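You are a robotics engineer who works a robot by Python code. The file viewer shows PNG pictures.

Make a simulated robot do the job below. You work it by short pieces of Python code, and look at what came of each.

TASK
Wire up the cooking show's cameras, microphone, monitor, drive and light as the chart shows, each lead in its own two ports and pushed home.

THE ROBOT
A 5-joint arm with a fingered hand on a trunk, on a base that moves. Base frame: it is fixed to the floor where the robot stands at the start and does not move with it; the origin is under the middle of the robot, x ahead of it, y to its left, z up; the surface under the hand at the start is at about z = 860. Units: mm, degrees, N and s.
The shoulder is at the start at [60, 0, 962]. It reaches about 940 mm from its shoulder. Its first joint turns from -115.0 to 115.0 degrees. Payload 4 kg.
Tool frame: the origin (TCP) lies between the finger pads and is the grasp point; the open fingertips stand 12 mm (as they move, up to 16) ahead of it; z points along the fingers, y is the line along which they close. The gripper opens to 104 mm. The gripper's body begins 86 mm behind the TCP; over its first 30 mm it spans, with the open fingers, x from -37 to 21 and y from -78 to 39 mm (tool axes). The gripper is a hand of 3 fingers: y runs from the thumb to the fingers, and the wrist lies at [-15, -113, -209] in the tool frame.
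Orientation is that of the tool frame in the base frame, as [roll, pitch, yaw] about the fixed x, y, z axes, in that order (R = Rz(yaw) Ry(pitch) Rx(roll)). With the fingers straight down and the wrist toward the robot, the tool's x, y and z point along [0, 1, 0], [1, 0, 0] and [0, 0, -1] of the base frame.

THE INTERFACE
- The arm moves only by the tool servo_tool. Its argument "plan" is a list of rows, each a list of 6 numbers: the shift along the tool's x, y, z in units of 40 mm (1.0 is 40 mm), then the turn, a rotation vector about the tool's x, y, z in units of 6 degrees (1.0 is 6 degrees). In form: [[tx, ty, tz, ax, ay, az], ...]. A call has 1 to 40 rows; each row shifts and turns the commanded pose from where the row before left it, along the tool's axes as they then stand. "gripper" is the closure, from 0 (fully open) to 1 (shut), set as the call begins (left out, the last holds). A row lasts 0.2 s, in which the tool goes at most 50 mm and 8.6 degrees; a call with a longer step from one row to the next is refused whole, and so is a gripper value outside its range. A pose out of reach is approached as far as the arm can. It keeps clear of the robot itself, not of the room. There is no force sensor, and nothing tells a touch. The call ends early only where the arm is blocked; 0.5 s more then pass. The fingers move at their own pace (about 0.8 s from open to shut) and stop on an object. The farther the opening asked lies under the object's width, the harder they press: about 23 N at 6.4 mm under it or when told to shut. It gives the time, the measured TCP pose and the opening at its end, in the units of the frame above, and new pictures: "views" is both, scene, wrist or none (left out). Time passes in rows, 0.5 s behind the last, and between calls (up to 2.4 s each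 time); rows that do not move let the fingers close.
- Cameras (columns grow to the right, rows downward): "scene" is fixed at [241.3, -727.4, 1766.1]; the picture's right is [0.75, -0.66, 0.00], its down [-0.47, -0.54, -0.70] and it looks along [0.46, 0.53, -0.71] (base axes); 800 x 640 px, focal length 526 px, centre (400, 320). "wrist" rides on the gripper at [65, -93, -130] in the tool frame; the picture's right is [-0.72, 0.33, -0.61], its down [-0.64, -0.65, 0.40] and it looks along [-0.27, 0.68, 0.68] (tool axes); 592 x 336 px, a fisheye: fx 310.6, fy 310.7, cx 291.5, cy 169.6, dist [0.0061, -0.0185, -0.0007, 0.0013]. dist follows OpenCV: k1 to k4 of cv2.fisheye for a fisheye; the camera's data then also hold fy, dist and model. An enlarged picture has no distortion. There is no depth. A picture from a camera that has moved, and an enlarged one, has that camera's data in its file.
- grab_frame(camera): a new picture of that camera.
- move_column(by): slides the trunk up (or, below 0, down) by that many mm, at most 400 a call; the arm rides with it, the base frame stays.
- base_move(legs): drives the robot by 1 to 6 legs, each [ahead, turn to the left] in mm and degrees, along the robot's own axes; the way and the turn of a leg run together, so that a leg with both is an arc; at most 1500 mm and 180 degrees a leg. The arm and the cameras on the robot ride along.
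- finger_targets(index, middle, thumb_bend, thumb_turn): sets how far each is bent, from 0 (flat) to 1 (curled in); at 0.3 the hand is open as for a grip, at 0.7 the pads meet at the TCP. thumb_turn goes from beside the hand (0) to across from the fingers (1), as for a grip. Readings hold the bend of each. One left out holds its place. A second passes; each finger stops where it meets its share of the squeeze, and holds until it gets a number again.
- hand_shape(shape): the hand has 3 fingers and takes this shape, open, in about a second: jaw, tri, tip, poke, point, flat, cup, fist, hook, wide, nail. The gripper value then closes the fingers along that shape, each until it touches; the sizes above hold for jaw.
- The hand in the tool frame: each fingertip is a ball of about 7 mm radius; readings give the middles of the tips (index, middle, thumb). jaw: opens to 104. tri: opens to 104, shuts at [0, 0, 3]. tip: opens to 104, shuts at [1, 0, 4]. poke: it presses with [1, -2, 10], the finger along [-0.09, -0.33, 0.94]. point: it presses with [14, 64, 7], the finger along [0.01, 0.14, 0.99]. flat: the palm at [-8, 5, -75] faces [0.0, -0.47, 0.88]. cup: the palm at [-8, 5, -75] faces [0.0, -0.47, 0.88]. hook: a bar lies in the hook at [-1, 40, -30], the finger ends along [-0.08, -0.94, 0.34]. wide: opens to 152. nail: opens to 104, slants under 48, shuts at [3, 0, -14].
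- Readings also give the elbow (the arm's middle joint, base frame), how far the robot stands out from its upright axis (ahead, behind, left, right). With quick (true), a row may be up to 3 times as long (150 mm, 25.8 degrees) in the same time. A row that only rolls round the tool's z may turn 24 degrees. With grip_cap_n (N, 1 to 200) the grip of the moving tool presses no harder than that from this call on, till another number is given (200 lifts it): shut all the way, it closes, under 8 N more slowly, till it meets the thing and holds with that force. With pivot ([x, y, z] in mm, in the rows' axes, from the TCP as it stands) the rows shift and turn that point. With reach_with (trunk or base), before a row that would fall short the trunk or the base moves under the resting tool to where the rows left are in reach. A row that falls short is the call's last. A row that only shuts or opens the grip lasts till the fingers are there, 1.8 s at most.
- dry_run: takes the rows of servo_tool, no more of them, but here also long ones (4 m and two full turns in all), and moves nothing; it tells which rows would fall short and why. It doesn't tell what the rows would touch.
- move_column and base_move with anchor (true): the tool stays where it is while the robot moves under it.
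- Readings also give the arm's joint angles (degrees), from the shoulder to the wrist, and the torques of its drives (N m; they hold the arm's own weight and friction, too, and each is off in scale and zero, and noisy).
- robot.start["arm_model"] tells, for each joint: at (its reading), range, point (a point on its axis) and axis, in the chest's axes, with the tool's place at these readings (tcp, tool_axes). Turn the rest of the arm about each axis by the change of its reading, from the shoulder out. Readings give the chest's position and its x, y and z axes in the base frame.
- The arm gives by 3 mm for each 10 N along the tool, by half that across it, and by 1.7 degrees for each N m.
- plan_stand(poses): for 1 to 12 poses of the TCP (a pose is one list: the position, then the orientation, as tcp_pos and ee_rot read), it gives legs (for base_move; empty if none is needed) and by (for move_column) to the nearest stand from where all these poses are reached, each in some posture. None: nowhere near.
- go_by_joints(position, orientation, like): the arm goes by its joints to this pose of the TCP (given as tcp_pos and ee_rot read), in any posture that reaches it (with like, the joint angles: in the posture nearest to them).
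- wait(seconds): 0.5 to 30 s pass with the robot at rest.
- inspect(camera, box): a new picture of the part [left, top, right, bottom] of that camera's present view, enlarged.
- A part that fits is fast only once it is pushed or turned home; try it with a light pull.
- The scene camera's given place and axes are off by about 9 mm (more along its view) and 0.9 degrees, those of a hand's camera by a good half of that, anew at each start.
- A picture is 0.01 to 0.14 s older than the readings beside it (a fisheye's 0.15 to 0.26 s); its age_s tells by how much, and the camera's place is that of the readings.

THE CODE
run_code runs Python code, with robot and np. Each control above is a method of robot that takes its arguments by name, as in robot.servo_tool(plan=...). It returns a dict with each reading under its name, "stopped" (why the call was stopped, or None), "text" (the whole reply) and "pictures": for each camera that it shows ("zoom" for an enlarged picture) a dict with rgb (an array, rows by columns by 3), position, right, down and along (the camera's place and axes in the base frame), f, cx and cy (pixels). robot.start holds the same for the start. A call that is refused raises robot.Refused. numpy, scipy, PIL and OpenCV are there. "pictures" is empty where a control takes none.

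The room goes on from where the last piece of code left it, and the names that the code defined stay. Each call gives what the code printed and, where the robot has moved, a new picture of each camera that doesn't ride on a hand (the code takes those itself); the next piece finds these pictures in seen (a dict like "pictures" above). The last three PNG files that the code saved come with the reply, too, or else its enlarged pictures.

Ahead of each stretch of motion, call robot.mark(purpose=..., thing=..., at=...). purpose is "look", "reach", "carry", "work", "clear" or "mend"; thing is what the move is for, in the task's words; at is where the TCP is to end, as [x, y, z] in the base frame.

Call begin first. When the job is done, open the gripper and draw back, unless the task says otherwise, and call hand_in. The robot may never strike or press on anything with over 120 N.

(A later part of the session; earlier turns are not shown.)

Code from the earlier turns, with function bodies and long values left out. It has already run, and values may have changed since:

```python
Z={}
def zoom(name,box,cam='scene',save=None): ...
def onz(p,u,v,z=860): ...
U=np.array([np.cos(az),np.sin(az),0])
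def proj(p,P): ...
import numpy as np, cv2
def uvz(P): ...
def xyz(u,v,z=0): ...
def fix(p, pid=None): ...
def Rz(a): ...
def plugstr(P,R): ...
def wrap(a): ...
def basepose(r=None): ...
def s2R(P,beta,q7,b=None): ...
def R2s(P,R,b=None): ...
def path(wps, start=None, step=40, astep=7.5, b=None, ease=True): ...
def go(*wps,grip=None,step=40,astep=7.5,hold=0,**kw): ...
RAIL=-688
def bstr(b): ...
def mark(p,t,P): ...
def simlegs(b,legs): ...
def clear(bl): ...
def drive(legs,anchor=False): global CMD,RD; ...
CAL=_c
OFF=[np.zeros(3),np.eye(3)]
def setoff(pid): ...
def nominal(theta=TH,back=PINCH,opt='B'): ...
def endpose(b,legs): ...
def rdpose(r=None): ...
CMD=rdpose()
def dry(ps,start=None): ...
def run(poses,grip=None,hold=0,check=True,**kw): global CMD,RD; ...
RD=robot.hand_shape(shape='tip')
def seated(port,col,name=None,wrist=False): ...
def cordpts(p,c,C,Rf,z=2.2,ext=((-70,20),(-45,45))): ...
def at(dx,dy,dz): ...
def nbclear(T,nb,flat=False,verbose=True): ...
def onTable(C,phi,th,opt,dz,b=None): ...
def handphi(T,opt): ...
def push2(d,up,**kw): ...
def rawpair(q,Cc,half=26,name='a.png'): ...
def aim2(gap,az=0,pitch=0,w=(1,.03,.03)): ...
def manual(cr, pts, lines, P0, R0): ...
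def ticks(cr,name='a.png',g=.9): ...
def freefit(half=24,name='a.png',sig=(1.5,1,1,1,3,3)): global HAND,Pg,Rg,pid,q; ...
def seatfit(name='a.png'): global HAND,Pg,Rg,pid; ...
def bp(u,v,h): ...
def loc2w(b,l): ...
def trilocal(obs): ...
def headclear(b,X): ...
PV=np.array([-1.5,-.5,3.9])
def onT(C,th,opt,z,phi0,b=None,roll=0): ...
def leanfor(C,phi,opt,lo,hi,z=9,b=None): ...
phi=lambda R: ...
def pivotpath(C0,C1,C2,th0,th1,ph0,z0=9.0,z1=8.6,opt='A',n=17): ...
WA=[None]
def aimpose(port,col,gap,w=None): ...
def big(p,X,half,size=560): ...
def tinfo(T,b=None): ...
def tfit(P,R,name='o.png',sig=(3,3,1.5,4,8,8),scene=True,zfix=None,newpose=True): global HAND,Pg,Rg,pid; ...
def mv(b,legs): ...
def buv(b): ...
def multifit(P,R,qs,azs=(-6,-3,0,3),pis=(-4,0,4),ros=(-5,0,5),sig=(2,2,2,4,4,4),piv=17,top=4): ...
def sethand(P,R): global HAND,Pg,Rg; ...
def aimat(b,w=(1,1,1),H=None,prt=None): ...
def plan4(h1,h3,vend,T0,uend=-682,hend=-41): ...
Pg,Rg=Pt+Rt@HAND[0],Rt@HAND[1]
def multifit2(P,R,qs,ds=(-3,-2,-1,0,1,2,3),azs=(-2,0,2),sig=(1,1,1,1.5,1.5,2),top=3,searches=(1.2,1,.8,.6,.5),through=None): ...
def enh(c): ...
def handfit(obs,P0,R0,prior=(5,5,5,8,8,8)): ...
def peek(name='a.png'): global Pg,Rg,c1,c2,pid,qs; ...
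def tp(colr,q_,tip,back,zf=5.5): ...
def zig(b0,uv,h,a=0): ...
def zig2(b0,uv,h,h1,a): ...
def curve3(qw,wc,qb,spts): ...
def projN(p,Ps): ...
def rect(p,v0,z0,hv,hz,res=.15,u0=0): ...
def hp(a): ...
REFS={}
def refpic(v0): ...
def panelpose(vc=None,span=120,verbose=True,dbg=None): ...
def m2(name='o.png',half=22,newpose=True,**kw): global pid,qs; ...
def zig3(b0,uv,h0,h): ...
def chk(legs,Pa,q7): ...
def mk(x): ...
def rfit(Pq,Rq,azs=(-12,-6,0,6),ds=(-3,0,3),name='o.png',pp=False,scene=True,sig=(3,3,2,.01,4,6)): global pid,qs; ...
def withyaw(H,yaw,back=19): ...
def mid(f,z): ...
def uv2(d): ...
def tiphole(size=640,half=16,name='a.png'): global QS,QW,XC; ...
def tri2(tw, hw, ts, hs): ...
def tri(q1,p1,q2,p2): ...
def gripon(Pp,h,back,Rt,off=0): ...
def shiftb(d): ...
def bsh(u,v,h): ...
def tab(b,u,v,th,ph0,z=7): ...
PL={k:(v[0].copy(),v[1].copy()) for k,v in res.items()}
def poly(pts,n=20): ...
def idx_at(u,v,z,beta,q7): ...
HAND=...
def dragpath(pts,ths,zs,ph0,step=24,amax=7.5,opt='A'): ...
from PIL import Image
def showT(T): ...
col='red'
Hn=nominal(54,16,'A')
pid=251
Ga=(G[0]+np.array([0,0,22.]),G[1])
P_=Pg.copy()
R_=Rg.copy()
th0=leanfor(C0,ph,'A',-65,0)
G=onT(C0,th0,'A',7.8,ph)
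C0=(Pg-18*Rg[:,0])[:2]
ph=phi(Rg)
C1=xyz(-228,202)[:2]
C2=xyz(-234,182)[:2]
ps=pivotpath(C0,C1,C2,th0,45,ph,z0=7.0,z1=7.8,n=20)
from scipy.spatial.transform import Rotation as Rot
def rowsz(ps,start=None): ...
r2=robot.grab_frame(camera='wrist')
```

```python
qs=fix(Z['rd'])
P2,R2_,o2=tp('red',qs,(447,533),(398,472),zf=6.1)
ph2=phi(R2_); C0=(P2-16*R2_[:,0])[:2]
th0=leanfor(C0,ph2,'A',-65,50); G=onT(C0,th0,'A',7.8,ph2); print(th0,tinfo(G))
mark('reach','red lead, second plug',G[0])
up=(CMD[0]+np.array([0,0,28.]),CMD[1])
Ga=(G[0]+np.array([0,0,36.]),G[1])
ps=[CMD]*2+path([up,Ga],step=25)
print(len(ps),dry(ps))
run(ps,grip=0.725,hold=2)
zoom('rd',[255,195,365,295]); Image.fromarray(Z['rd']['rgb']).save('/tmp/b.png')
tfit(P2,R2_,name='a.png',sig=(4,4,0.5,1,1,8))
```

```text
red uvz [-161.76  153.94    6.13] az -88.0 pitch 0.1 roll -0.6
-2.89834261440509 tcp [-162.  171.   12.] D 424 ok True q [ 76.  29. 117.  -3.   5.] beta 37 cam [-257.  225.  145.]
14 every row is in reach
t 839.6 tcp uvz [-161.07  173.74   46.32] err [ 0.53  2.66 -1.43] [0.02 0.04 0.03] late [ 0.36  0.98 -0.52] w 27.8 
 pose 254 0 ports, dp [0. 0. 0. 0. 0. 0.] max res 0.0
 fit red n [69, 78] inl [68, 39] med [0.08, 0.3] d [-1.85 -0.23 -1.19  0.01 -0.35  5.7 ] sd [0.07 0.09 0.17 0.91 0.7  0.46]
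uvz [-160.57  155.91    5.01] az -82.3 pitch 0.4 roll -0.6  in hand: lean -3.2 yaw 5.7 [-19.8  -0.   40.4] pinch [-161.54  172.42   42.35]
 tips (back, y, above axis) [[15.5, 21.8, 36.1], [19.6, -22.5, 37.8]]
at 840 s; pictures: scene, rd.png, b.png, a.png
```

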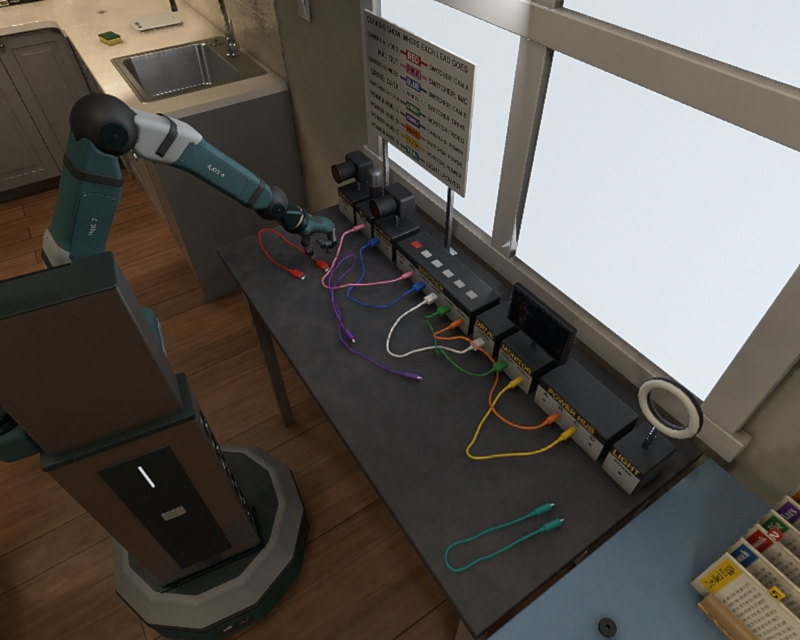

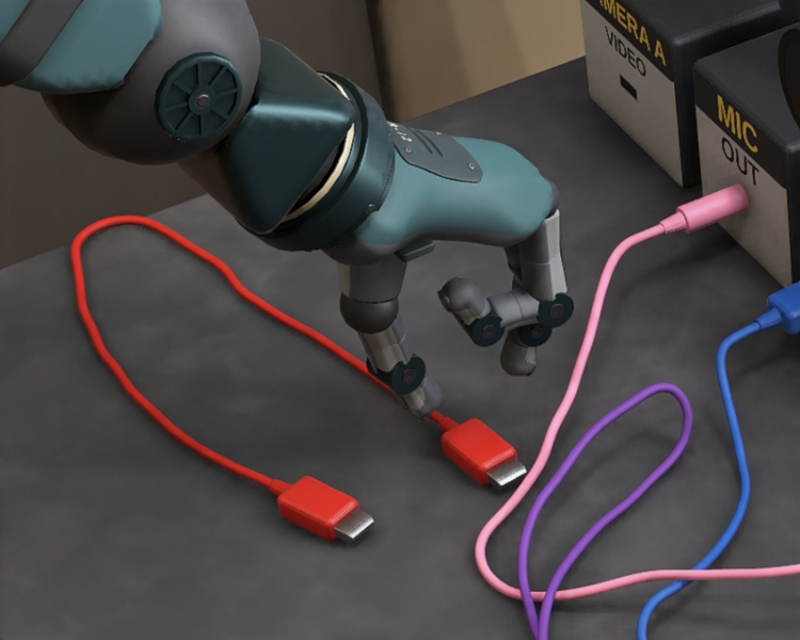

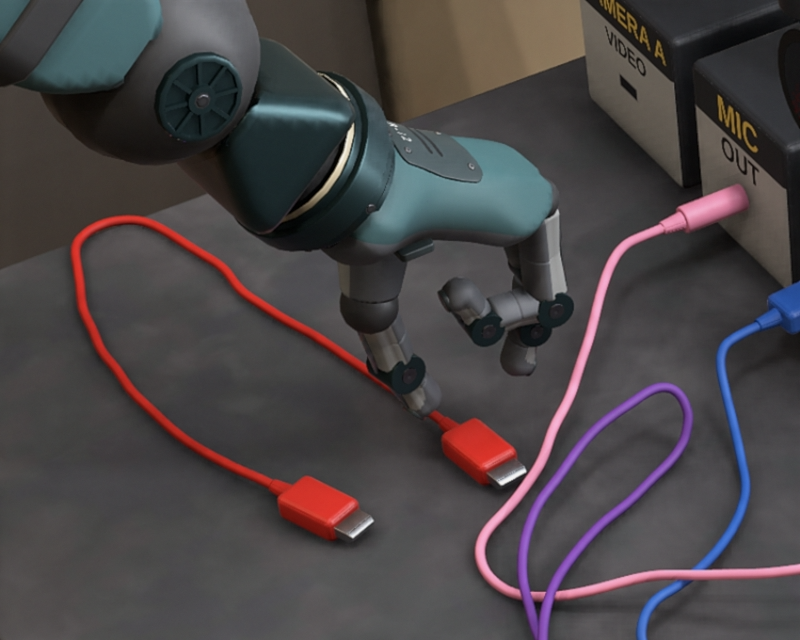

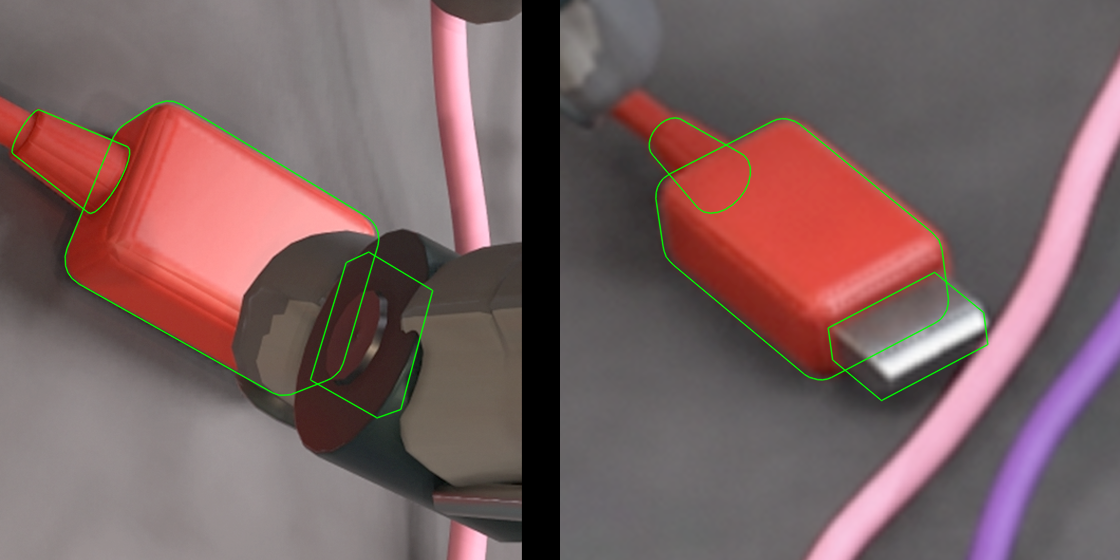

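```python
port='camA_video'
setoff(pid)
P_=Pg.copy(); R_=Rg.copy(); ph=phi(R_)-1
C0=(P_-16.5*R_[:,0])[:2]
th0=leanfor(C0,ph,'A',-65,50); G=onT(C0,th0,'A',6.8,ph); print(th0)
go(G,step=11,hold=1,grip=0.735)
run([CMD]*3,grip=1.0,grip_cap_n=5,hold=1)
tfit(P_,R_,name='a.png',sig=(2,2,0.5,1,1,4),scene=True)
print(RD['joint torques'])
```

```text
off [ 0.53  2.66 -1.43] [0.02 0.03 0.03]
0.4446605573615977
t 841.3 tcp uvz [-164.08  172.47   12.29] err [-1.08  1.3   0.17] [-0.12  0.09  0.1 ] late [0.28 1.77 0.35] w 25.9 
t 842.6 tcp uvz [-164.42  172.08   12.34] err [-1.42  0.91  0.22] [-0.12  0.11  0.07] late [0.27 1.84 0.3 ] w 17.0 
 pose 255 0 ports, dp [0. 0. 0. 0. 0. 0.] max res 0.0
 fit red n [58, 55] inl [57, 10] med [0.04, 0.77] d [ 0.13 -0.87  0.17 -0.46  0.18  1.83] sd [0.09 0.13 0.17 0.78 0.52 0.46]
uvz [-160.94  155.73    5.15] az -80.5 pitch 0.2 roll -1.1  in hand: lean 0.4 yaw 2.8 [-16.6   1.5   7.4] pinch [-164.75  170.5     8.45]
 tips (back, y, above axis) [[17.9, 13.6, 3.4], [17.6, -16.8, 4.7]]
[-0.49, -10.62, 1.41, -2.74, 0.07, -0.03, -0.12]
at 843 s; pictures: scene, a.png
```

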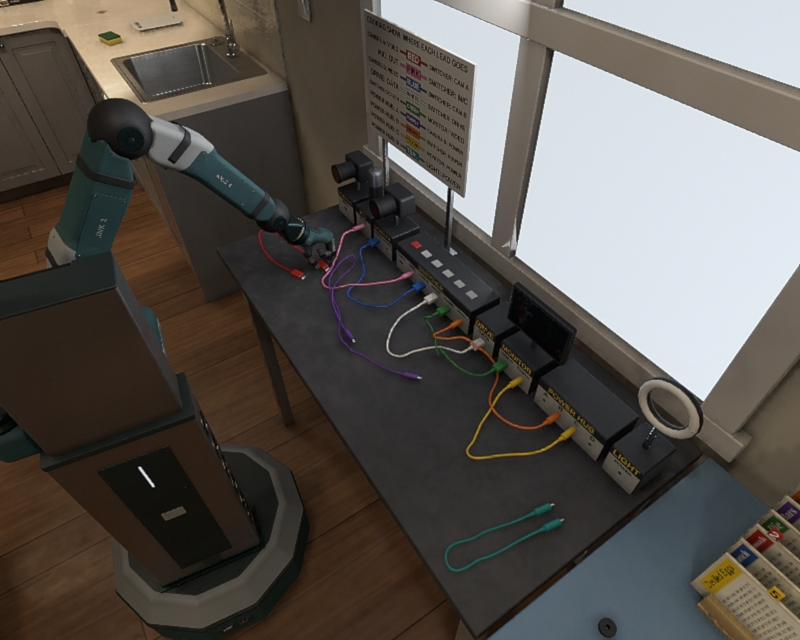

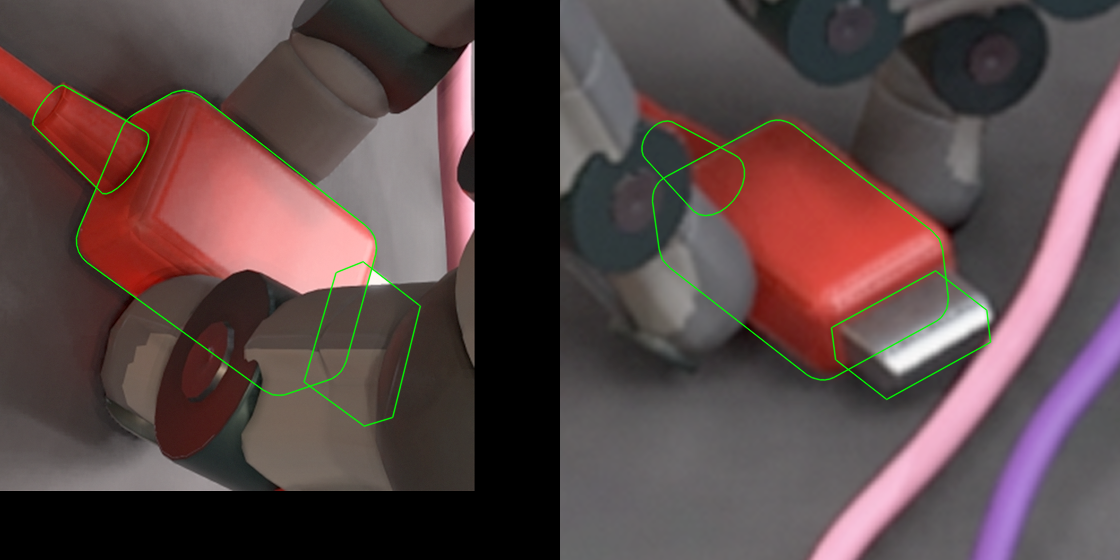

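```python
OFF[0]*=0;OFF[1]=np.eye(3)
C0=(CMD[0]+CMD[1]@PV)[:2]; ph=handphi(CMD,'A')
C1=xyz(-164,200)[:2]; C2=xyz(-150,222)[:2]
ps=pivotpath(C0,C1,C2,th0,54,ph,z0=6.8,z1=8.0,n=15)
print(rowsz(ps),tinfo(ps[-1]),dry(ps))
mark('work','red lead, second plug (turn it toward its port)',ps[-1][0])
run(ps,grip_cap_n=3.5,hold=2)
T_=rdpose(); H=nominal(54,16,'A')
tfit(T_[0]+T_[1]@H[0],T_[1]@H[1],name='a.png',sig=(3,3,2,4,6,6))
print(RD['joint torques'])
```

```text
(array([6.6, 6.6, 6.4, 6.2, 6. , 5.7, 5.4, 5.2, 4.9, 4.7, 4.5, 4.3, 4.2, 4.1, 4. ]), array([5.1, 4.7, 4.5, 4.3, 4.1, 3.9, 3.7, 3.6, 3.4, 3.4, 3.3, 3.3, 3.4, 3.4, 3.5])) tcp [-153.  224.    9.] D 368 ok True q [ 66.  35. 129. -45. -66.] beta 62 cam [-323.  206.   34.] every row is in reach
t 846.1 tcp uvz [-156.33  225.31    8.28] err [-2.98  1.02 -0.8 ] [ 0.01 -0.04  0.02] late [-0.79  0.81 -1.05] w 17.0 
 pose 256 0 ports, dp [0. 0. 0. 0. 0. 0.] max res 0.0
 fit red n [56, 56] inl [51, 44] med [0.06, 0.12] d [ 1.94  0.49  0.76 -0.28 -0.11  0.77] sd [0.17 0.14 0.06 0.42 0.26 0.89]
uvz [-137.79  215.63    4.75] az -26.5 pitch 0.1 roll -0.3  in hand: lean 53.9 yaw 0.8 [-9.4 -0.1 19. ] pinch [-152.97  223.02    7.2 ]
 tips (back, y, above axis) [[17.7, 14.5, 1.0], [19.0, -16.0, 1.3]]
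[-1.5, -9.34, 1.42, -1.66, 0.08, -0.04, 0.04]
at 846 s; pictures: scene, a.png
```

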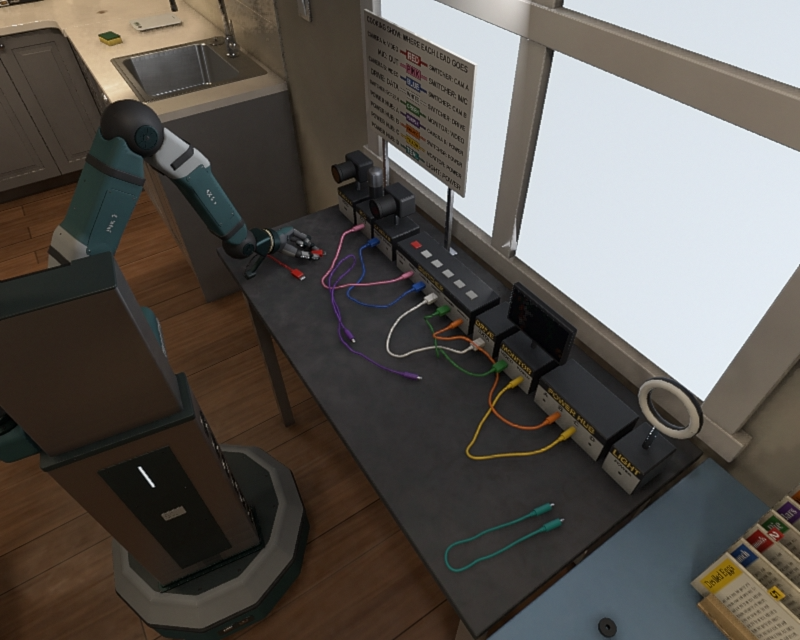

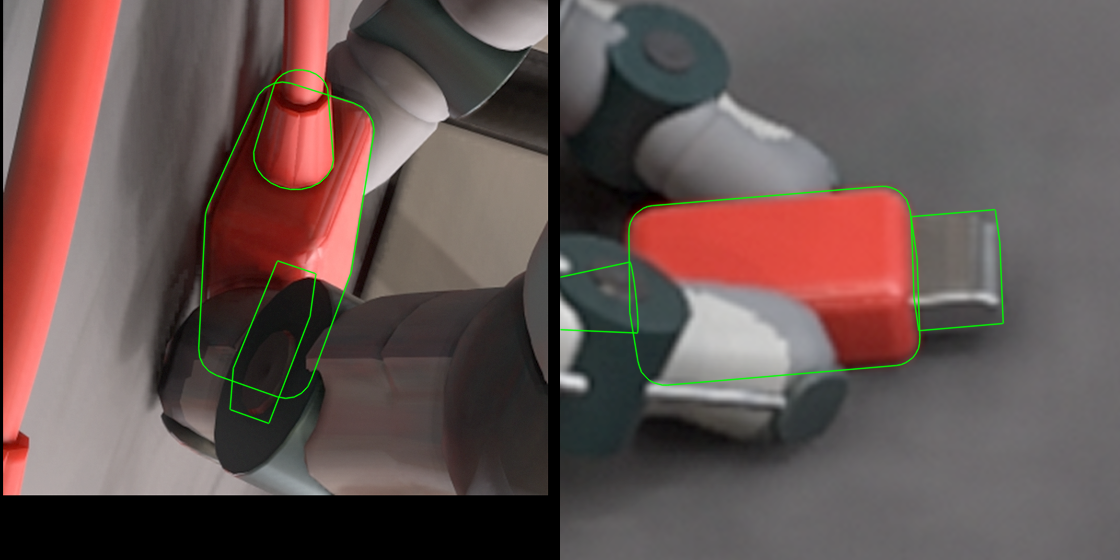

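```python
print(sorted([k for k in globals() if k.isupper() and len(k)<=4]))
for (ub,vb,h) in [(-677,-612,73),(-675,-605,66),(-672,-600,60),(-678,-615,78)]:
    b=bp(ub,vb,h); print(bstr(b),'clear %.0f'%clear([b]),headclear(b,CAL['L']['sw_camA']), aimat(b,w=(1,1.3,.85),H=Hn,prt='sw_camA'))
    for t in (330,360,390,420):
        bA=bp(ub+t*np.cos(np.radians(h)),vb+t*np.sin(np.radians(h)),h)
        print('     ',t,bstr(bA),aimat(bA,w=(1,1.3,.85),H=HAND,prt='camA_video'))
```

```text
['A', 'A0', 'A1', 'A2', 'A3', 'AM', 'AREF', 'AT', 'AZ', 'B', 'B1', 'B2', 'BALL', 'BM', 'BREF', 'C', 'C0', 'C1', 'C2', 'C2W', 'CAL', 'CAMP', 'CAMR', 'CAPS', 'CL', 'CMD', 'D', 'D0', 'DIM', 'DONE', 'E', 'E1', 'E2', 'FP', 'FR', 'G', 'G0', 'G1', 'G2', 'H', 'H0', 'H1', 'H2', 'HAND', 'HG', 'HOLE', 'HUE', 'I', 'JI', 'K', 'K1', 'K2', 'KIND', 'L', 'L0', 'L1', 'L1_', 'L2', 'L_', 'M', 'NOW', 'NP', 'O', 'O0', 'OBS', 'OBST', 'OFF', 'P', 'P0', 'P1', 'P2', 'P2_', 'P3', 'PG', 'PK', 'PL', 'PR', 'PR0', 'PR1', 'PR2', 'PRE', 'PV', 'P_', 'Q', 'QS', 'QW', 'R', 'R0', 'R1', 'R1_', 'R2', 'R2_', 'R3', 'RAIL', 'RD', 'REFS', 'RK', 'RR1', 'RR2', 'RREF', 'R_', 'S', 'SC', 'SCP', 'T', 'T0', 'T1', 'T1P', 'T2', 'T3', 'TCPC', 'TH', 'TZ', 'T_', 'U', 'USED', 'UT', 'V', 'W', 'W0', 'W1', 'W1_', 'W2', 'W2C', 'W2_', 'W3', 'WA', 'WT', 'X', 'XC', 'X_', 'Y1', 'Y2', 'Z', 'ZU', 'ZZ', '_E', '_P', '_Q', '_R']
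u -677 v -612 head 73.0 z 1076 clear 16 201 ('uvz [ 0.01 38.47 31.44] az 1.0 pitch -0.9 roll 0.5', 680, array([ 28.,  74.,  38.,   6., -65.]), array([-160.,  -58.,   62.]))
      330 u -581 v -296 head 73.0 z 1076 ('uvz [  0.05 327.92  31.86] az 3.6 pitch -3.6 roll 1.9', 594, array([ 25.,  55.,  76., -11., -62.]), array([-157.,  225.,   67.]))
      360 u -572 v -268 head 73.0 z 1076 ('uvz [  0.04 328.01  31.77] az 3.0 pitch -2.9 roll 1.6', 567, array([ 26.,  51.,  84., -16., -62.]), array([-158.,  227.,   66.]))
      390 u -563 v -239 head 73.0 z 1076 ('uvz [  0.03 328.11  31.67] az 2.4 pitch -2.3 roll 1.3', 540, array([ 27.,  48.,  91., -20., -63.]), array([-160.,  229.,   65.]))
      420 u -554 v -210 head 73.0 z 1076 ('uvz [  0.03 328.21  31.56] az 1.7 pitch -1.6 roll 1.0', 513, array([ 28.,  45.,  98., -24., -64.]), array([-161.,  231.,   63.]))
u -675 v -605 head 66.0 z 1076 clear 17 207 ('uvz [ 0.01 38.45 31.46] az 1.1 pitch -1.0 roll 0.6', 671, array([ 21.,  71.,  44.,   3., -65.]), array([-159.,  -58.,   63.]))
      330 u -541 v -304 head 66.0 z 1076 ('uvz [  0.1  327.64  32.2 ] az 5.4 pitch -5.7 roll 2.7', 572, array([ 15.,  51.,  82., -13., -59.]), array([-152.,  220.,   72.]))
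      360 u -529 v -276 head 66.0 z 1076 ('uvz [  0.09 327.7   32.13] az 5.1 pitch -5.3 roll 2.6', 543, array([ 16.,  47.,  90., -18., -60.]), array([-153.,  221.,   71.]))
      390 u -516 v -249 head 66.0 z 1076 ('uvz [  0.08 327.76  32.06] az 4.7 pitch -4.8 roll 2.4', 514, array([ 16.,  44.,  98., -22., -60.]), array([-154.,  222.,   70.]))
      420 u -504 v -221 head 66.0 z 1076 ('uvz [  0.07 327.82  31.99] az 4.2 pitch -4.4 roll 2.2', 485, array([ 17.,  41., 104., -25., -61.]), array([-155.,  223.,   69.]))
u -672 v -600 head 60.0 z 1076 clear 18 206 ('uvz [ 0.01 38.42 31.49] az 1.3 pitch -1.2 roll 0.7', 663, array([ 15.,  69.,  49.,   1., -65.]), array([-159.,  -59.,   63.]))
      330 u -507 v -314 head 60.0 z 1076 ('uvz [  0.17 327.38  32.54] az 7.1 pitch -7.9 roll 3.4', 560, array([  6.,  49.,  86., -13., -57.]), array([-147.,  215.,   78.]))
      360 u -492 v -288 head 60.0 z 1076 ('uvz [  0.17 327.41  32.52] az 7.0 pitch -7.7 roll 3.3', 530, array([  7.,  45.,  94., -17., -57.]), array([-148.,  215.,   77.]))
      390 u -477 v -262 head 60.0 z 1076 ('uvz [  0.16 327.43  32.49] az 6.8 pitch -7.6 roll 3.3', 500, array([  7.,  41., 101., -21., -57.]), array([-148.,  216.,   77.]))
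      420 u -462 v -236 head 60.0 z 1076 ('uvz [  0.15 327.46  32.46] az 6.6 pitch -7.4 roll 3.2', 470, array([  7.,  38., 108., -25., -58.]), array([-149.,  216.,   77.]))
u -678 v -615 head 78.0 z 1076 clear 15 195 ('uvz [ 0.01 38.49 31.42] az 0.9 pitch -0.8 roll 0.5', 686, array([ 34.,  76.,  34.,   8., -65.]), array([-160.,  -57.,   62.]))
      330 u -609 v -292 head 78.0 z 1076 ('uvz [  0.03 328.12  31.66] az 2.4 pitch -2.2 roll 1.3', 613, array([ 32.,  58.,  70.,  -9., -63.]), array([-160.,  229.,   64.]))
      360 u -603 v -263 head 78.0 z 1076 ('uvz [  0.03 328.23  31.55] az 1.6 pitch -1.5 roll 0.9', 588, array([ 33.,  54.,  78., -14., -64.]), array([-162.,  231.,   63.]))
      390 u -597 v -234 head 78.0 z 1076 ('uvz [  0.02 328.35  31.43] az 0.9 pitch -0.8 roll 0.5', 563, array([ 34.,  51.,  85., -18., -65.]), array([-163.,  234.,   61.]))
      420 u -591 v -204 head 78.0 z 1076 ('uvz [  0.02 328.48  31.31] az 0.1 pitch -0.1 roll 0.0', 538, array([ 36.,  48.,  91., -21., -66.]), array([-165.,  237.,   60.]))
at 846 s; pictures: none, as the robot has not moved
```

```python
print(RAIL, RD['stands out'])
zoom('tr',[0,240,400,640]); q=fix(Z['tr'])
im=Image.fromarray(Z['tr']['rgb']).copy()
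from PIL import ImageDraw
d=ImageDraw.Draw(im); b=basepose()
def l2w(x,y,z): 
    return np.array([b[0],b[1],0])+Rz(b[2])@np.array([x,y,z]) 
print(b)
for z,c in ((863,'red'),(350,'yellow')):
    for x in range(-300,301,100):
        for y in range(-300,301,100):
            p=proj(q,l2w(x,y,z)); d.ellipse([p[0]-2,p[1]-2,p[0]+2,p[1]+2],fill=c); 
            if y in(-200,0): d.text((p[0]+3,p[1]),'%d,%d'%(x,y),fill=c)
im.resize((1100,1100)).save('/tmp/a.png')
```

```text
-688 [326.0, 286.0, 326.0, 534.0]
[ 240.5   144.4    72.81 1076.1 ]
at 846 s; pictures: tr.png, a.png
```

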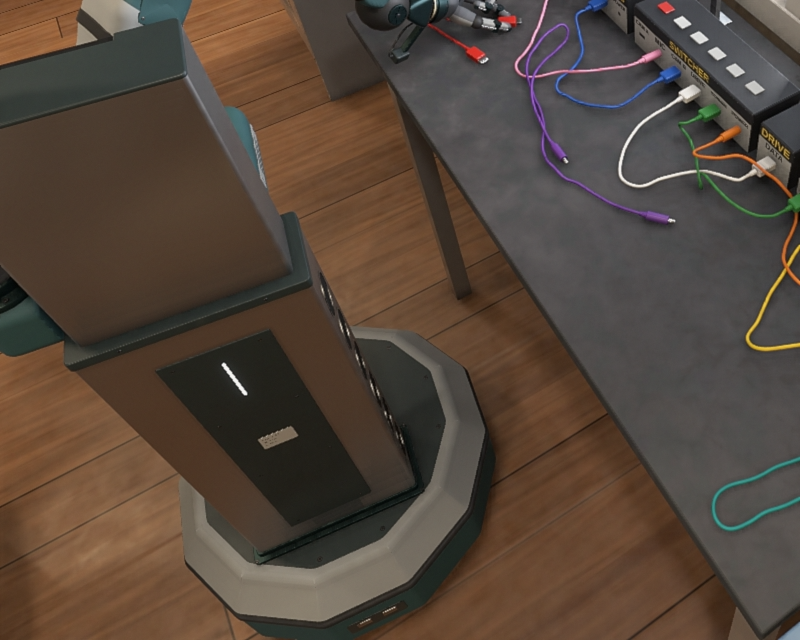

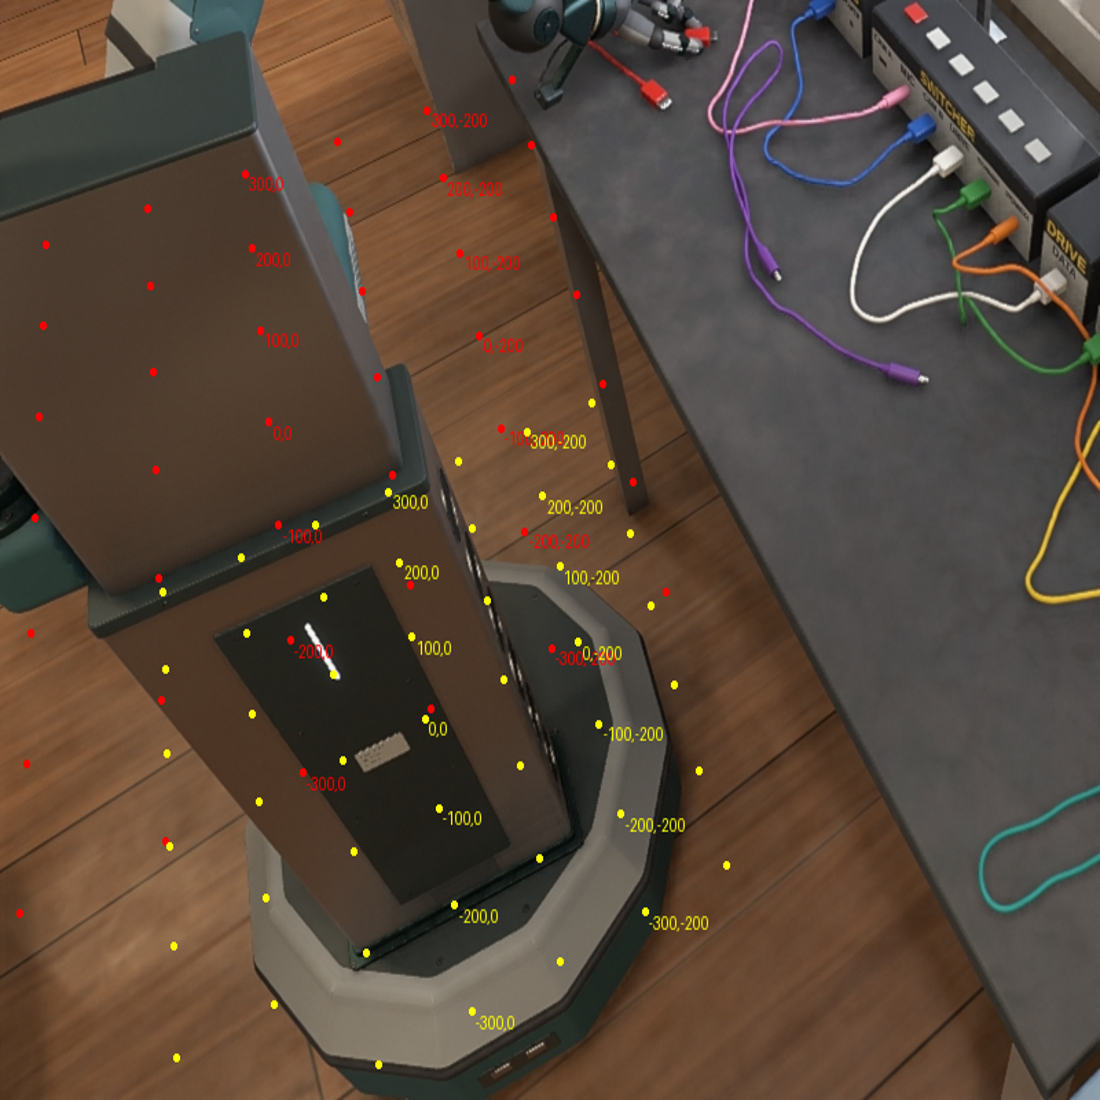

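```python
def w2l(P): return Rz(b[2]).T@(P-np.array([b[0],b[1],0]))
s=800/1100
print(Z['tr']['rgb'].shape)
sx=Z['tr']['rgb'].shape[1]/1100; sy=Z['tr']['rgb'].shape[0]/1100
for z in (700,750,800,850,900,950):
    print(z,[np.round(w2l(onz(q,x*sx,y*sy,z))[:2]) for x,y in [(97,635),(440,465),(405,368)]])
for z in (200,250,300,350):
    print(z,[np.round(w2l(onz(q,x*sx,y*sy,z))[:2]) for x,y in [(357,968),(583,845)]])
```

```text
(640, 800, 3)
700 [array([  4., 223.]), array([  23., -120.]), array([ 150., -103.])]
750 [array([-36., 200.]), array([ -18., -126.]), array([ 104., -110.])]
800 [array([-75., 178.]), array([ -58., -133.]), array([  57., -117.])]
850 [array([-115.,  155.]), array([ -99., -140.]), array([  11., -125.])]
900 [array([-155.,  132.]), array([-139., -146.]), array([ -36., -132.])]
950 [array([-194.,  110.]), array([-180., -153.]), array([ -83., -139.])]
200 [array([-141.,  151.]), array([-142., -139.])]
250 [array([-163.,  137.]), array([-165., -143.])]
300 [array([-186.,  124.]), array([-187., -146.])]
350 [array([-208.,  111.]), array([-209., -150.])]
at 846 s; pictures: none, as the robot has not moved
```

```python
from scipy.optimize import least_squares
def scurve(b0,uvh,d1,d3):
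    tgt=bp(*uvh)
    def mk_(x): return [[d1,x[0]],[x[1],0],[d3,x[2]]]
    def f_(x):
        e=endpose(b0,mk_(x)); return [e[0]-tgt[0],e[1]-tgt[1],5*wrap(e[2]-tgt[2])]
    s_=least_squares(f_,[20,-200 if d1<=0 else 200,-20]); return [[round(float(a),1),round(float(c),1)] for a,c in mk_(s_.x)]
def trunkclear(bl):
    return min(-367-max(uvz(np.array([b_[0],b_[1],0])+Rz(b_[2])@np.array([x,y,0]))[0] for x,y in [(-158,142),(-158,-142),(20,-142),(20,142),(190,0),(150,-100),(150,100)]) for b_ in bl)
bS=bp(-677,-596,81); print(clear([bS]),aimat(bS,w=(1,1.3,.85),H=Hn,prt='sw_camA'))
bA=bp(-623,-256,81); print(aimat(bA,w=(1,1.3,.85),H=HAND,prt='camA_video'))
legs=scurve(basepose(),(-623,-256,81),-60,-60); print(legs,trunkclear(simlegs(basepose(),legs)))
Pa=xyz(-165,262,80)
for q7 in (-66,-80,-95):
    chk(legs,Pa,q7)
    Ta=(Pa,s2R(Pa,0,q7)); print(tinfo(Ta),plugstr(Ta[0]+Ta[1]@HAND[0],Ta[1]@HAND[1]))
```

```text
20.16793102807253 ('uvz [ 0.01 38.59 31.33] az 0.2 pitch -0.2 roll 0.1', 674, array([ 38.,  72.,  42.,   4., -66.]), array([-161.,  -55.,   61.]))
('uvz [  0.02 328.38  31.4 ] az 0.7 pitch -0.6 roll 0.4', 599, array([ 38.,  56.,  74., -12., -65.]), array([-164.,  235.,   61.]))
[[-60.0, 29.8], [-191.2, 0.0], [-60.0, -30.2]] 73.03524956755984
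[[-60.0, 30.0], [-191.0, 0.0], [-60.0, -30.0]] u -623 v -256 head 80.9 z 1076 clear 173 True D 677 J1 33 q7 start -93.0
tcp [-165.  262.   80.] D 591 ok True q [ 62.  41.  77.  62. -66.] beta -0 cam [-228.  270.  241.] uvz [-156.46  249.8    64.89] az -43.2 pitch -40.8 roll -36.5
[[-60.0, 30.0], [-191.0, 0.0], [-60.0, -30.0]] u -623 v -256 head 80.9 z 1076 clear 173 True D 669 J1 32 q7 start -108.0
tcp [-165.  262.   80.] D 584 ok True q [ 61.  40.  79.  61. -80.] beta -0 cam [-228.  254.  241.] uvz [-153.66  252.35   64.89] az -28.6 pitch -40.8 roll -36.5
[[-60.0, 30.0], [-191.0, 0.0], [-60.0, -30.0]] u -623 v -256 head 80.9 z 1076 clear 173 True D 660 J1 32 q7 start -123.0
tcp [-165.  262.   80.] D 575 ok True q [ 61.  38.  81.  60. -95.] beta -0 cam [-224.  237.  241.] uvz [-151.5   255.72   64.89] az -13.1 pitch -40.8 roll -36.5
at 846 s; pictures: none, as the robot has not moved
```

```python
Pa=xyz(-178,248,72); Ta=(Pa,s2R(Pa,0,-88))
chk(legs,Pa,-60)
mark('carry','red lead, plug to camera A video',CAL['L'][port])
run([(CMD[0]+np.array([0,0,2.5]),CMD[1])],grip=1.0,grip_cap_n=200,hold=1)
be,q7_,_,_=R2s(*CMD)
Pm=CMD[0]+np.array([0,0,28.])
ps=path([(Pm,s2R(Pm,be-8,q7_-2)),Ta],step=25,astep=7.5); print(len(ps),dry(ps))
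run(ps)
drive(legs,anchor=True)
OFF[0]*=0;OFF[1]=np.eye(3)
print(tinfo(CMD),RD['gripper_width'])
zoom('rd',[235,195,365,305]); Image.fromarray(Z['rd']['rgb']).save('/tmp/b.png')
```

```text
[[-60.0, 30.0], [-191.0, 0.0], [-60.0, -30.0]] u -623 v -256 head 80.9 z 1076 clear 173 True D 659 J1 33 q7 start -88.0
t 847.0 tcp uvz [-155.2   224.79    8.56] err [-1.85  0.49 -3.02] [0.   0.1  0.02] late [-0.6   0.44 -0.38] w 14.0 
11 every row is in reach
t 849.5 tcp uvz [-181.17  246.58   68.08] err [-3.17 -1.42 -3.92] [-0.    0.18 -0.2 ] late [-1.89 -0.66 -1.26] w 13.9 
t 863.0 planned u -622 v -254 head 80.9 z 1076 | got u -626 v -255 head 79.0 z 1076 | clear 171 tcp [-170.33  236.92   68.49] 
 tool moved (array([  5.95, -12.09,  -3.51]), array([-0.09,  0.16, -1.49]))
tcp [-170.  237.   68.] D 657 ok True q [ 33.  56.  52.  73. -60.] beta -0 cam [-232.  223.  229.] 13.2
at 863 s; pictures: scene, rd.png, b.png
```

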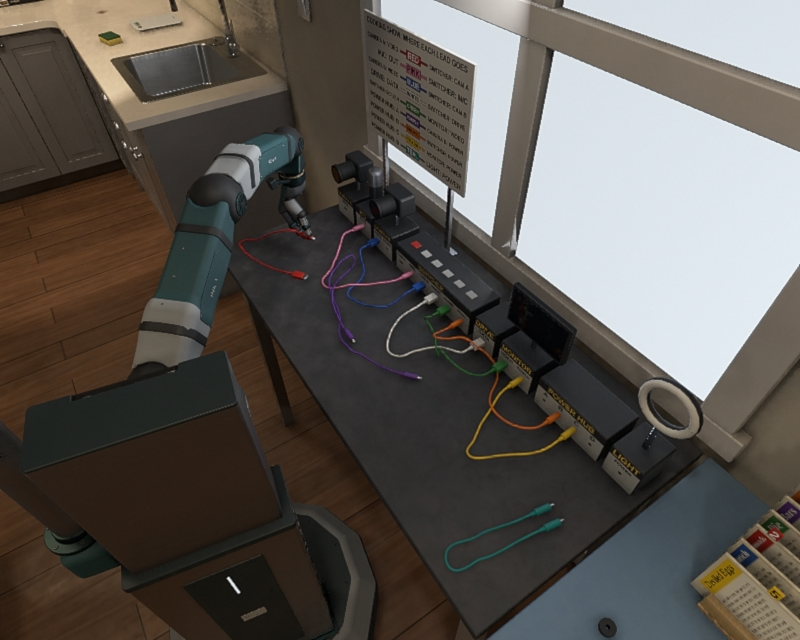

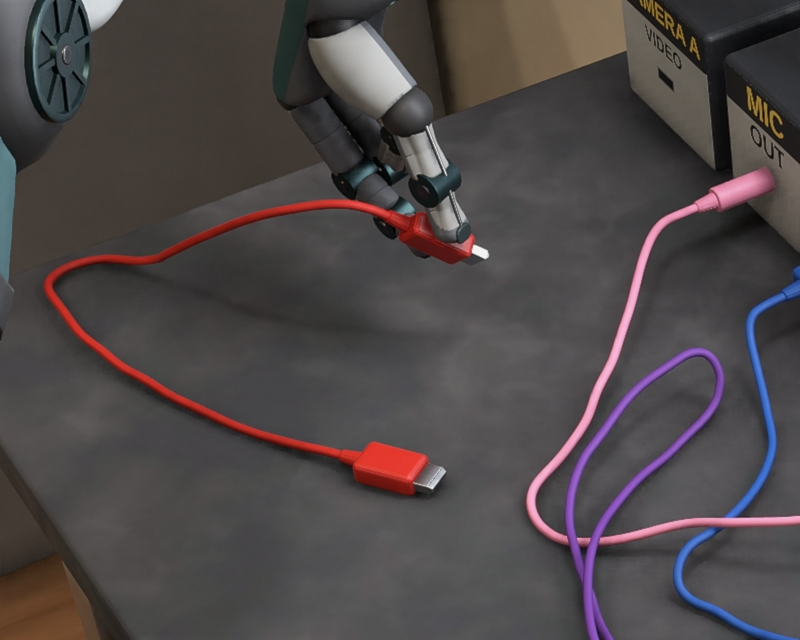

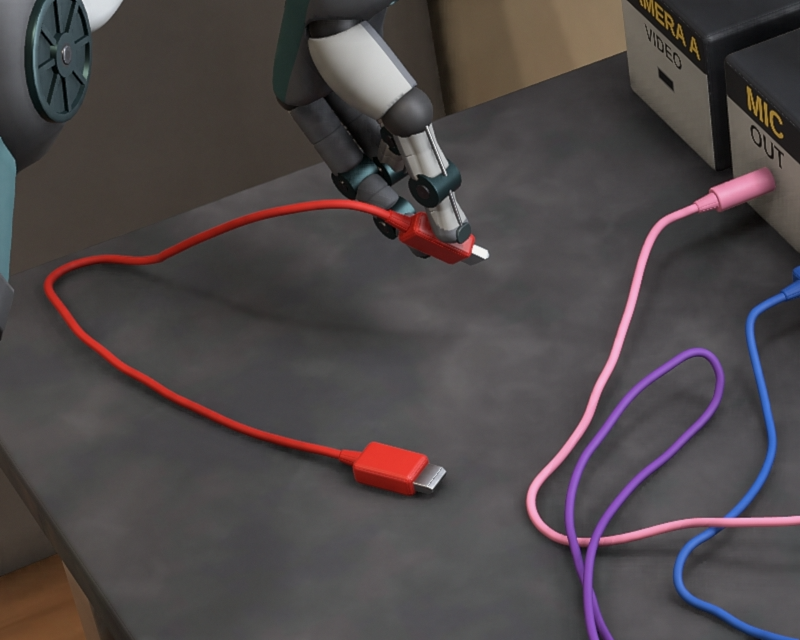

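```python
WA[0]=(1,1.3,.85); w_=WA[0]
T=aimpose(port,col,9)
print(tinfo(T),plugstr(T[0]+T[1]@HAND[0],T[1]@HAND[1]))
T2=(T[0]-28*U+np.array([0,0,8.]),T[1])
ps=path([T2,T],step=25); print(len(ps),dry(ps))
run(ps,hold=3)
m2('a.png')
```

```text
aim uvz [-17.98 328.3   31.48] az 1.2 pitch -1.1 roll 0.7 586
tcp [-39. 328.  35.] D 586 ok True q [ 35.  54.  78. -14. -65.] beta 62 cam [-181.  233.   62.] uvz [-17.98 328.3   31.48] az 1.2 pitch -1.1 roll 0.7
11 every row is in reach
t 866.0 tcp uvz [-38.26 329.83  34.53] err [ 0.55  1.63 -0.93] [-0.13  0.01  0.03] late [-0.12  0.85 -0.9 ] w 13.1 
 panel pose 257 3 patches, dp [ 0.04 -0.21  0.88] [-0.03 -0.   -0.  ] rms 0.09 | ports: pose 257 0 ports, dp [0. 0. 0. 0. 0. 0.] max res 0.0
   n [51, 39] inl [50, 29] med [0.05, 0.21] uvz [-17.84 329.89  30.44] az -3.2 pitch 0.5 roll -0.5
   n [50, 39] inl [49, 28] med [0.05, 0.19] uvz [-17.91 330.03  30.43] az -2.3 pitch 0.3 roll -0.7
uvz [-17.84 329.89  30.44] az -3.2 pitch 0.5 roll -0.5  in hand: lean 52.3 yaw -3.6 [-8.4  0.1 19.2]
 tips (back, y, above axis) [[18.8, 13.6, 1.8], [18.4, -13.6, 1.8]]
TIP [-8.87  0.9  -0.79] [-0.47, -17.85, 1.41, -4.68, 0.05, -0.71, -0.09]
at 866 s; pictures: scene, a.png
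```

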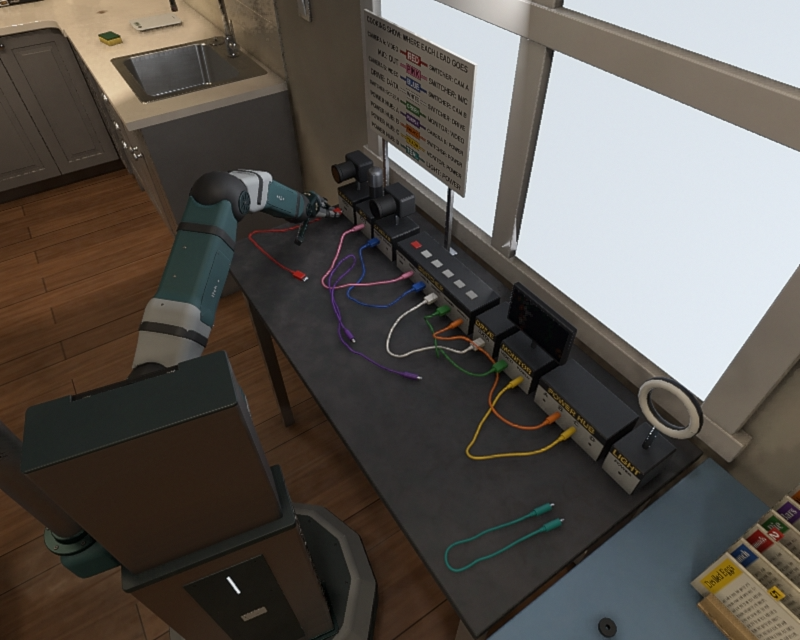

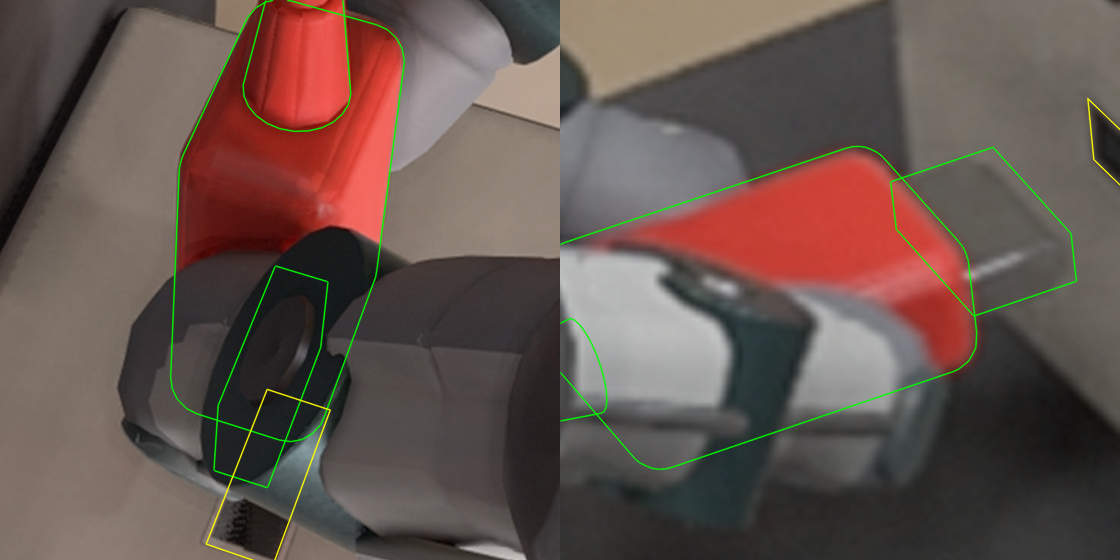

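```python
setoff(pid)
T=aimpose(port,col,2.5)
go(T,step=6,hold=3)
m2('a.png')
```

```text
off [ 0.6   1.42 -0.04] [-0.15  0.03  0.03]
 aim uvz [-11.46 328.88  30.95] az -2.5 pitch 2.3 roll -1.4 588
t 867.9 tcp uvz [-31.84 327.47  35.93] err [0.75 0.46 0.58] [ 0.12 -0.17  0.09] late [-0.34  0.32 -0.7 ] w 13.1 
 panel pose 258 2 patches, dp [-0.34  1.35  0.36] [-0.02 -0.   -0.  ] rms 0.07 | ports: pose 258 0 ports, dp [0. 0. 0. 0. 0. 0.] max res 0.0
   n [50, 38] inl [47, 21] med [0.04, 0.28] uvz [-13.28 326.58  32.67] az -6.0 pitch 3.3 roll -2.0
   n [51, 38] inl [48, 20] med [0.05, 0.28] uvz [-13.46 326.51  32.7 ] az -6.0 pitch 3.3 roll -2.1
uvz [-13.28 326.58  32.67] az -6.0 pitch 3.3 roll -2.0  in hand: lean 51.4 yaw -7.1 [-7.9 -2.6 17.5]
 tips (back, y, above axis) [[18.2, 16.3, 1.3], [16.1, -10.9, 1.3]]
TIP [-4.36 -2.84  1.88] [-0.41, -17.76, 1.28, -4.88, 0.06, -0.66, -0.11]
at 868 s; pictures: scene, a.png
```

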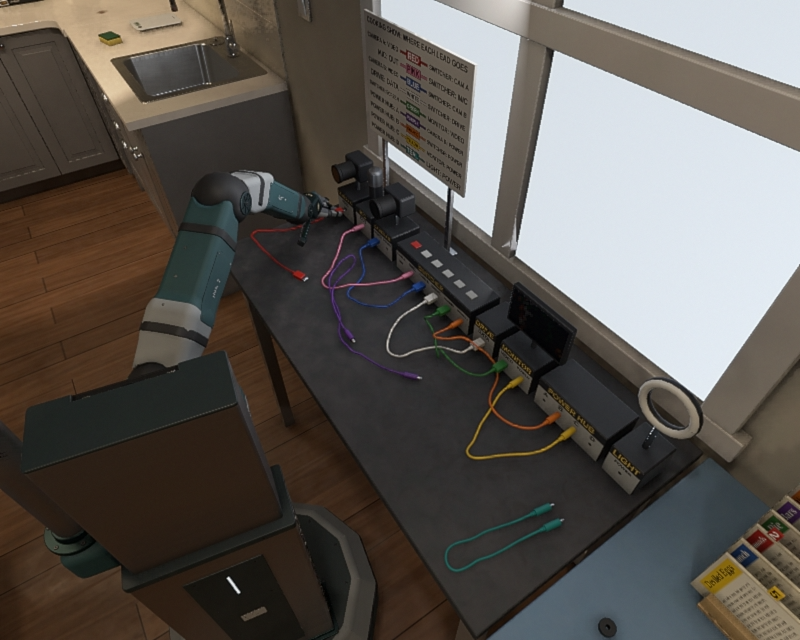

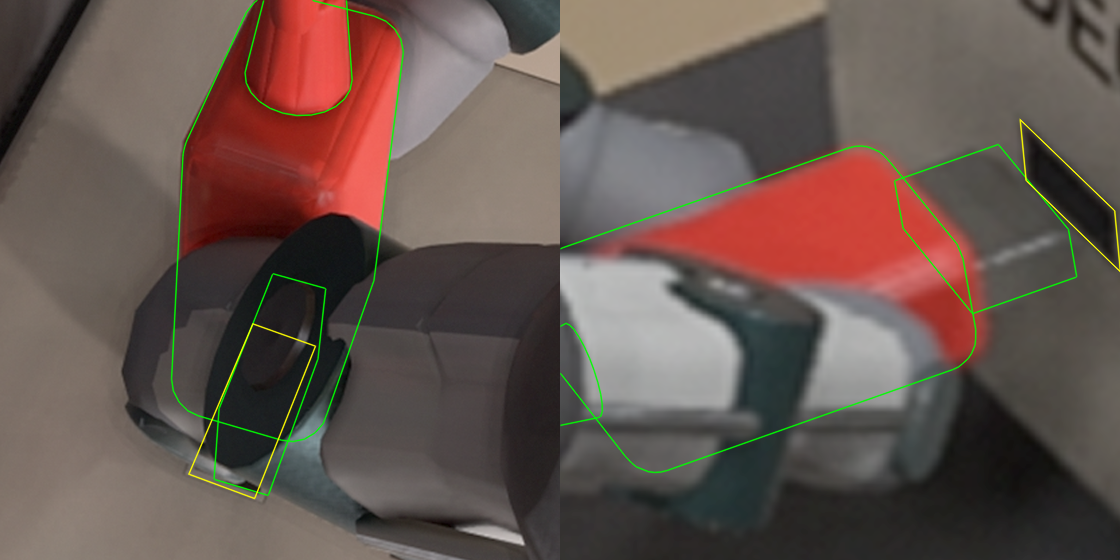

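```python
r2=robot.grab_frame(camera='wrist')
Image.fromarray(r2['pictures']['wrist']['rgb']).resize((1184,672)).save('/tmp/w.png')
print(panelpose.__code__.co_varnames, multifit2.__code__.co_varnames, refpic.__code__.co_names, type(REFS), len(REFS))
try: print([ (k if not isinstance(k,dict) else '') for k in REFS][:20])
except Exception as e: print(e)
for i in range(3):
    p_=panelpose()
print(CAL['L'][port],uvz(CAL['L'][port]))
```

```text
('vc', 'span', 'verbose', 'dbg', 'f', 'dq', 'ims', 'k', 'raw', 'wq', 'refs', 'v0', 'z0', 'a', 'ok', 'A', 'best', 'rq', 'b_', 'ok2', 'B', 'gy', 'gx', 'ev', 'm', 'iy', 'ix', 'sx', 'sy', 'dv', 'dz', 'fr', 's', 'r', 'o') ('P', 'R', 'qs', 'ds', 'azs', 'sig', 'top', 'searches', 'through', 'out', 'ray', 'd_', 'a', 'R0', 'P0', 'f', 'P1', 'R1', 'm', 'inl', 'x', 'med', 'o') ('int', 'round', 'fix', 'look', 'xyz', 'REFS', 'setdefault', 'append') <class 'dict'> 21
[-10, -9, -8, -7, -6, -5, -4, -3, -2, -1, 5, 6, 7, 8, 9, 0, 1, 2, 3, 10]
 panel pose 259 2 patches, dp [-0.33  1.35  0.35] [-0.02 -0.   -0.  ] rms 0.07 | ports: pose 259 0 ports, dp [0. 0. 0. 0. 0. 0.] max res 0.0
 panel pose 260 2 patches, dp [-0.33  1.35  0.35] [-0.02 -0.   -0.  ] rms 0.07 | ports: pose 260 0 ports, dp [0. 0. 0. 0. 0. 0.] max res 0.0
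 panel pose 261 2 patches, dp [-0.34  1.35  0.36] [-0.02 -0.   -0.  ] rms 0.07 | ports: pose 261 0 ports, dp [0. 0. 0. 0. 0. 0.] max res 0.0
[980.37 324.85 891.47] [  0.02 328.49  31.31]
at 868 s; pictures: w.png
```

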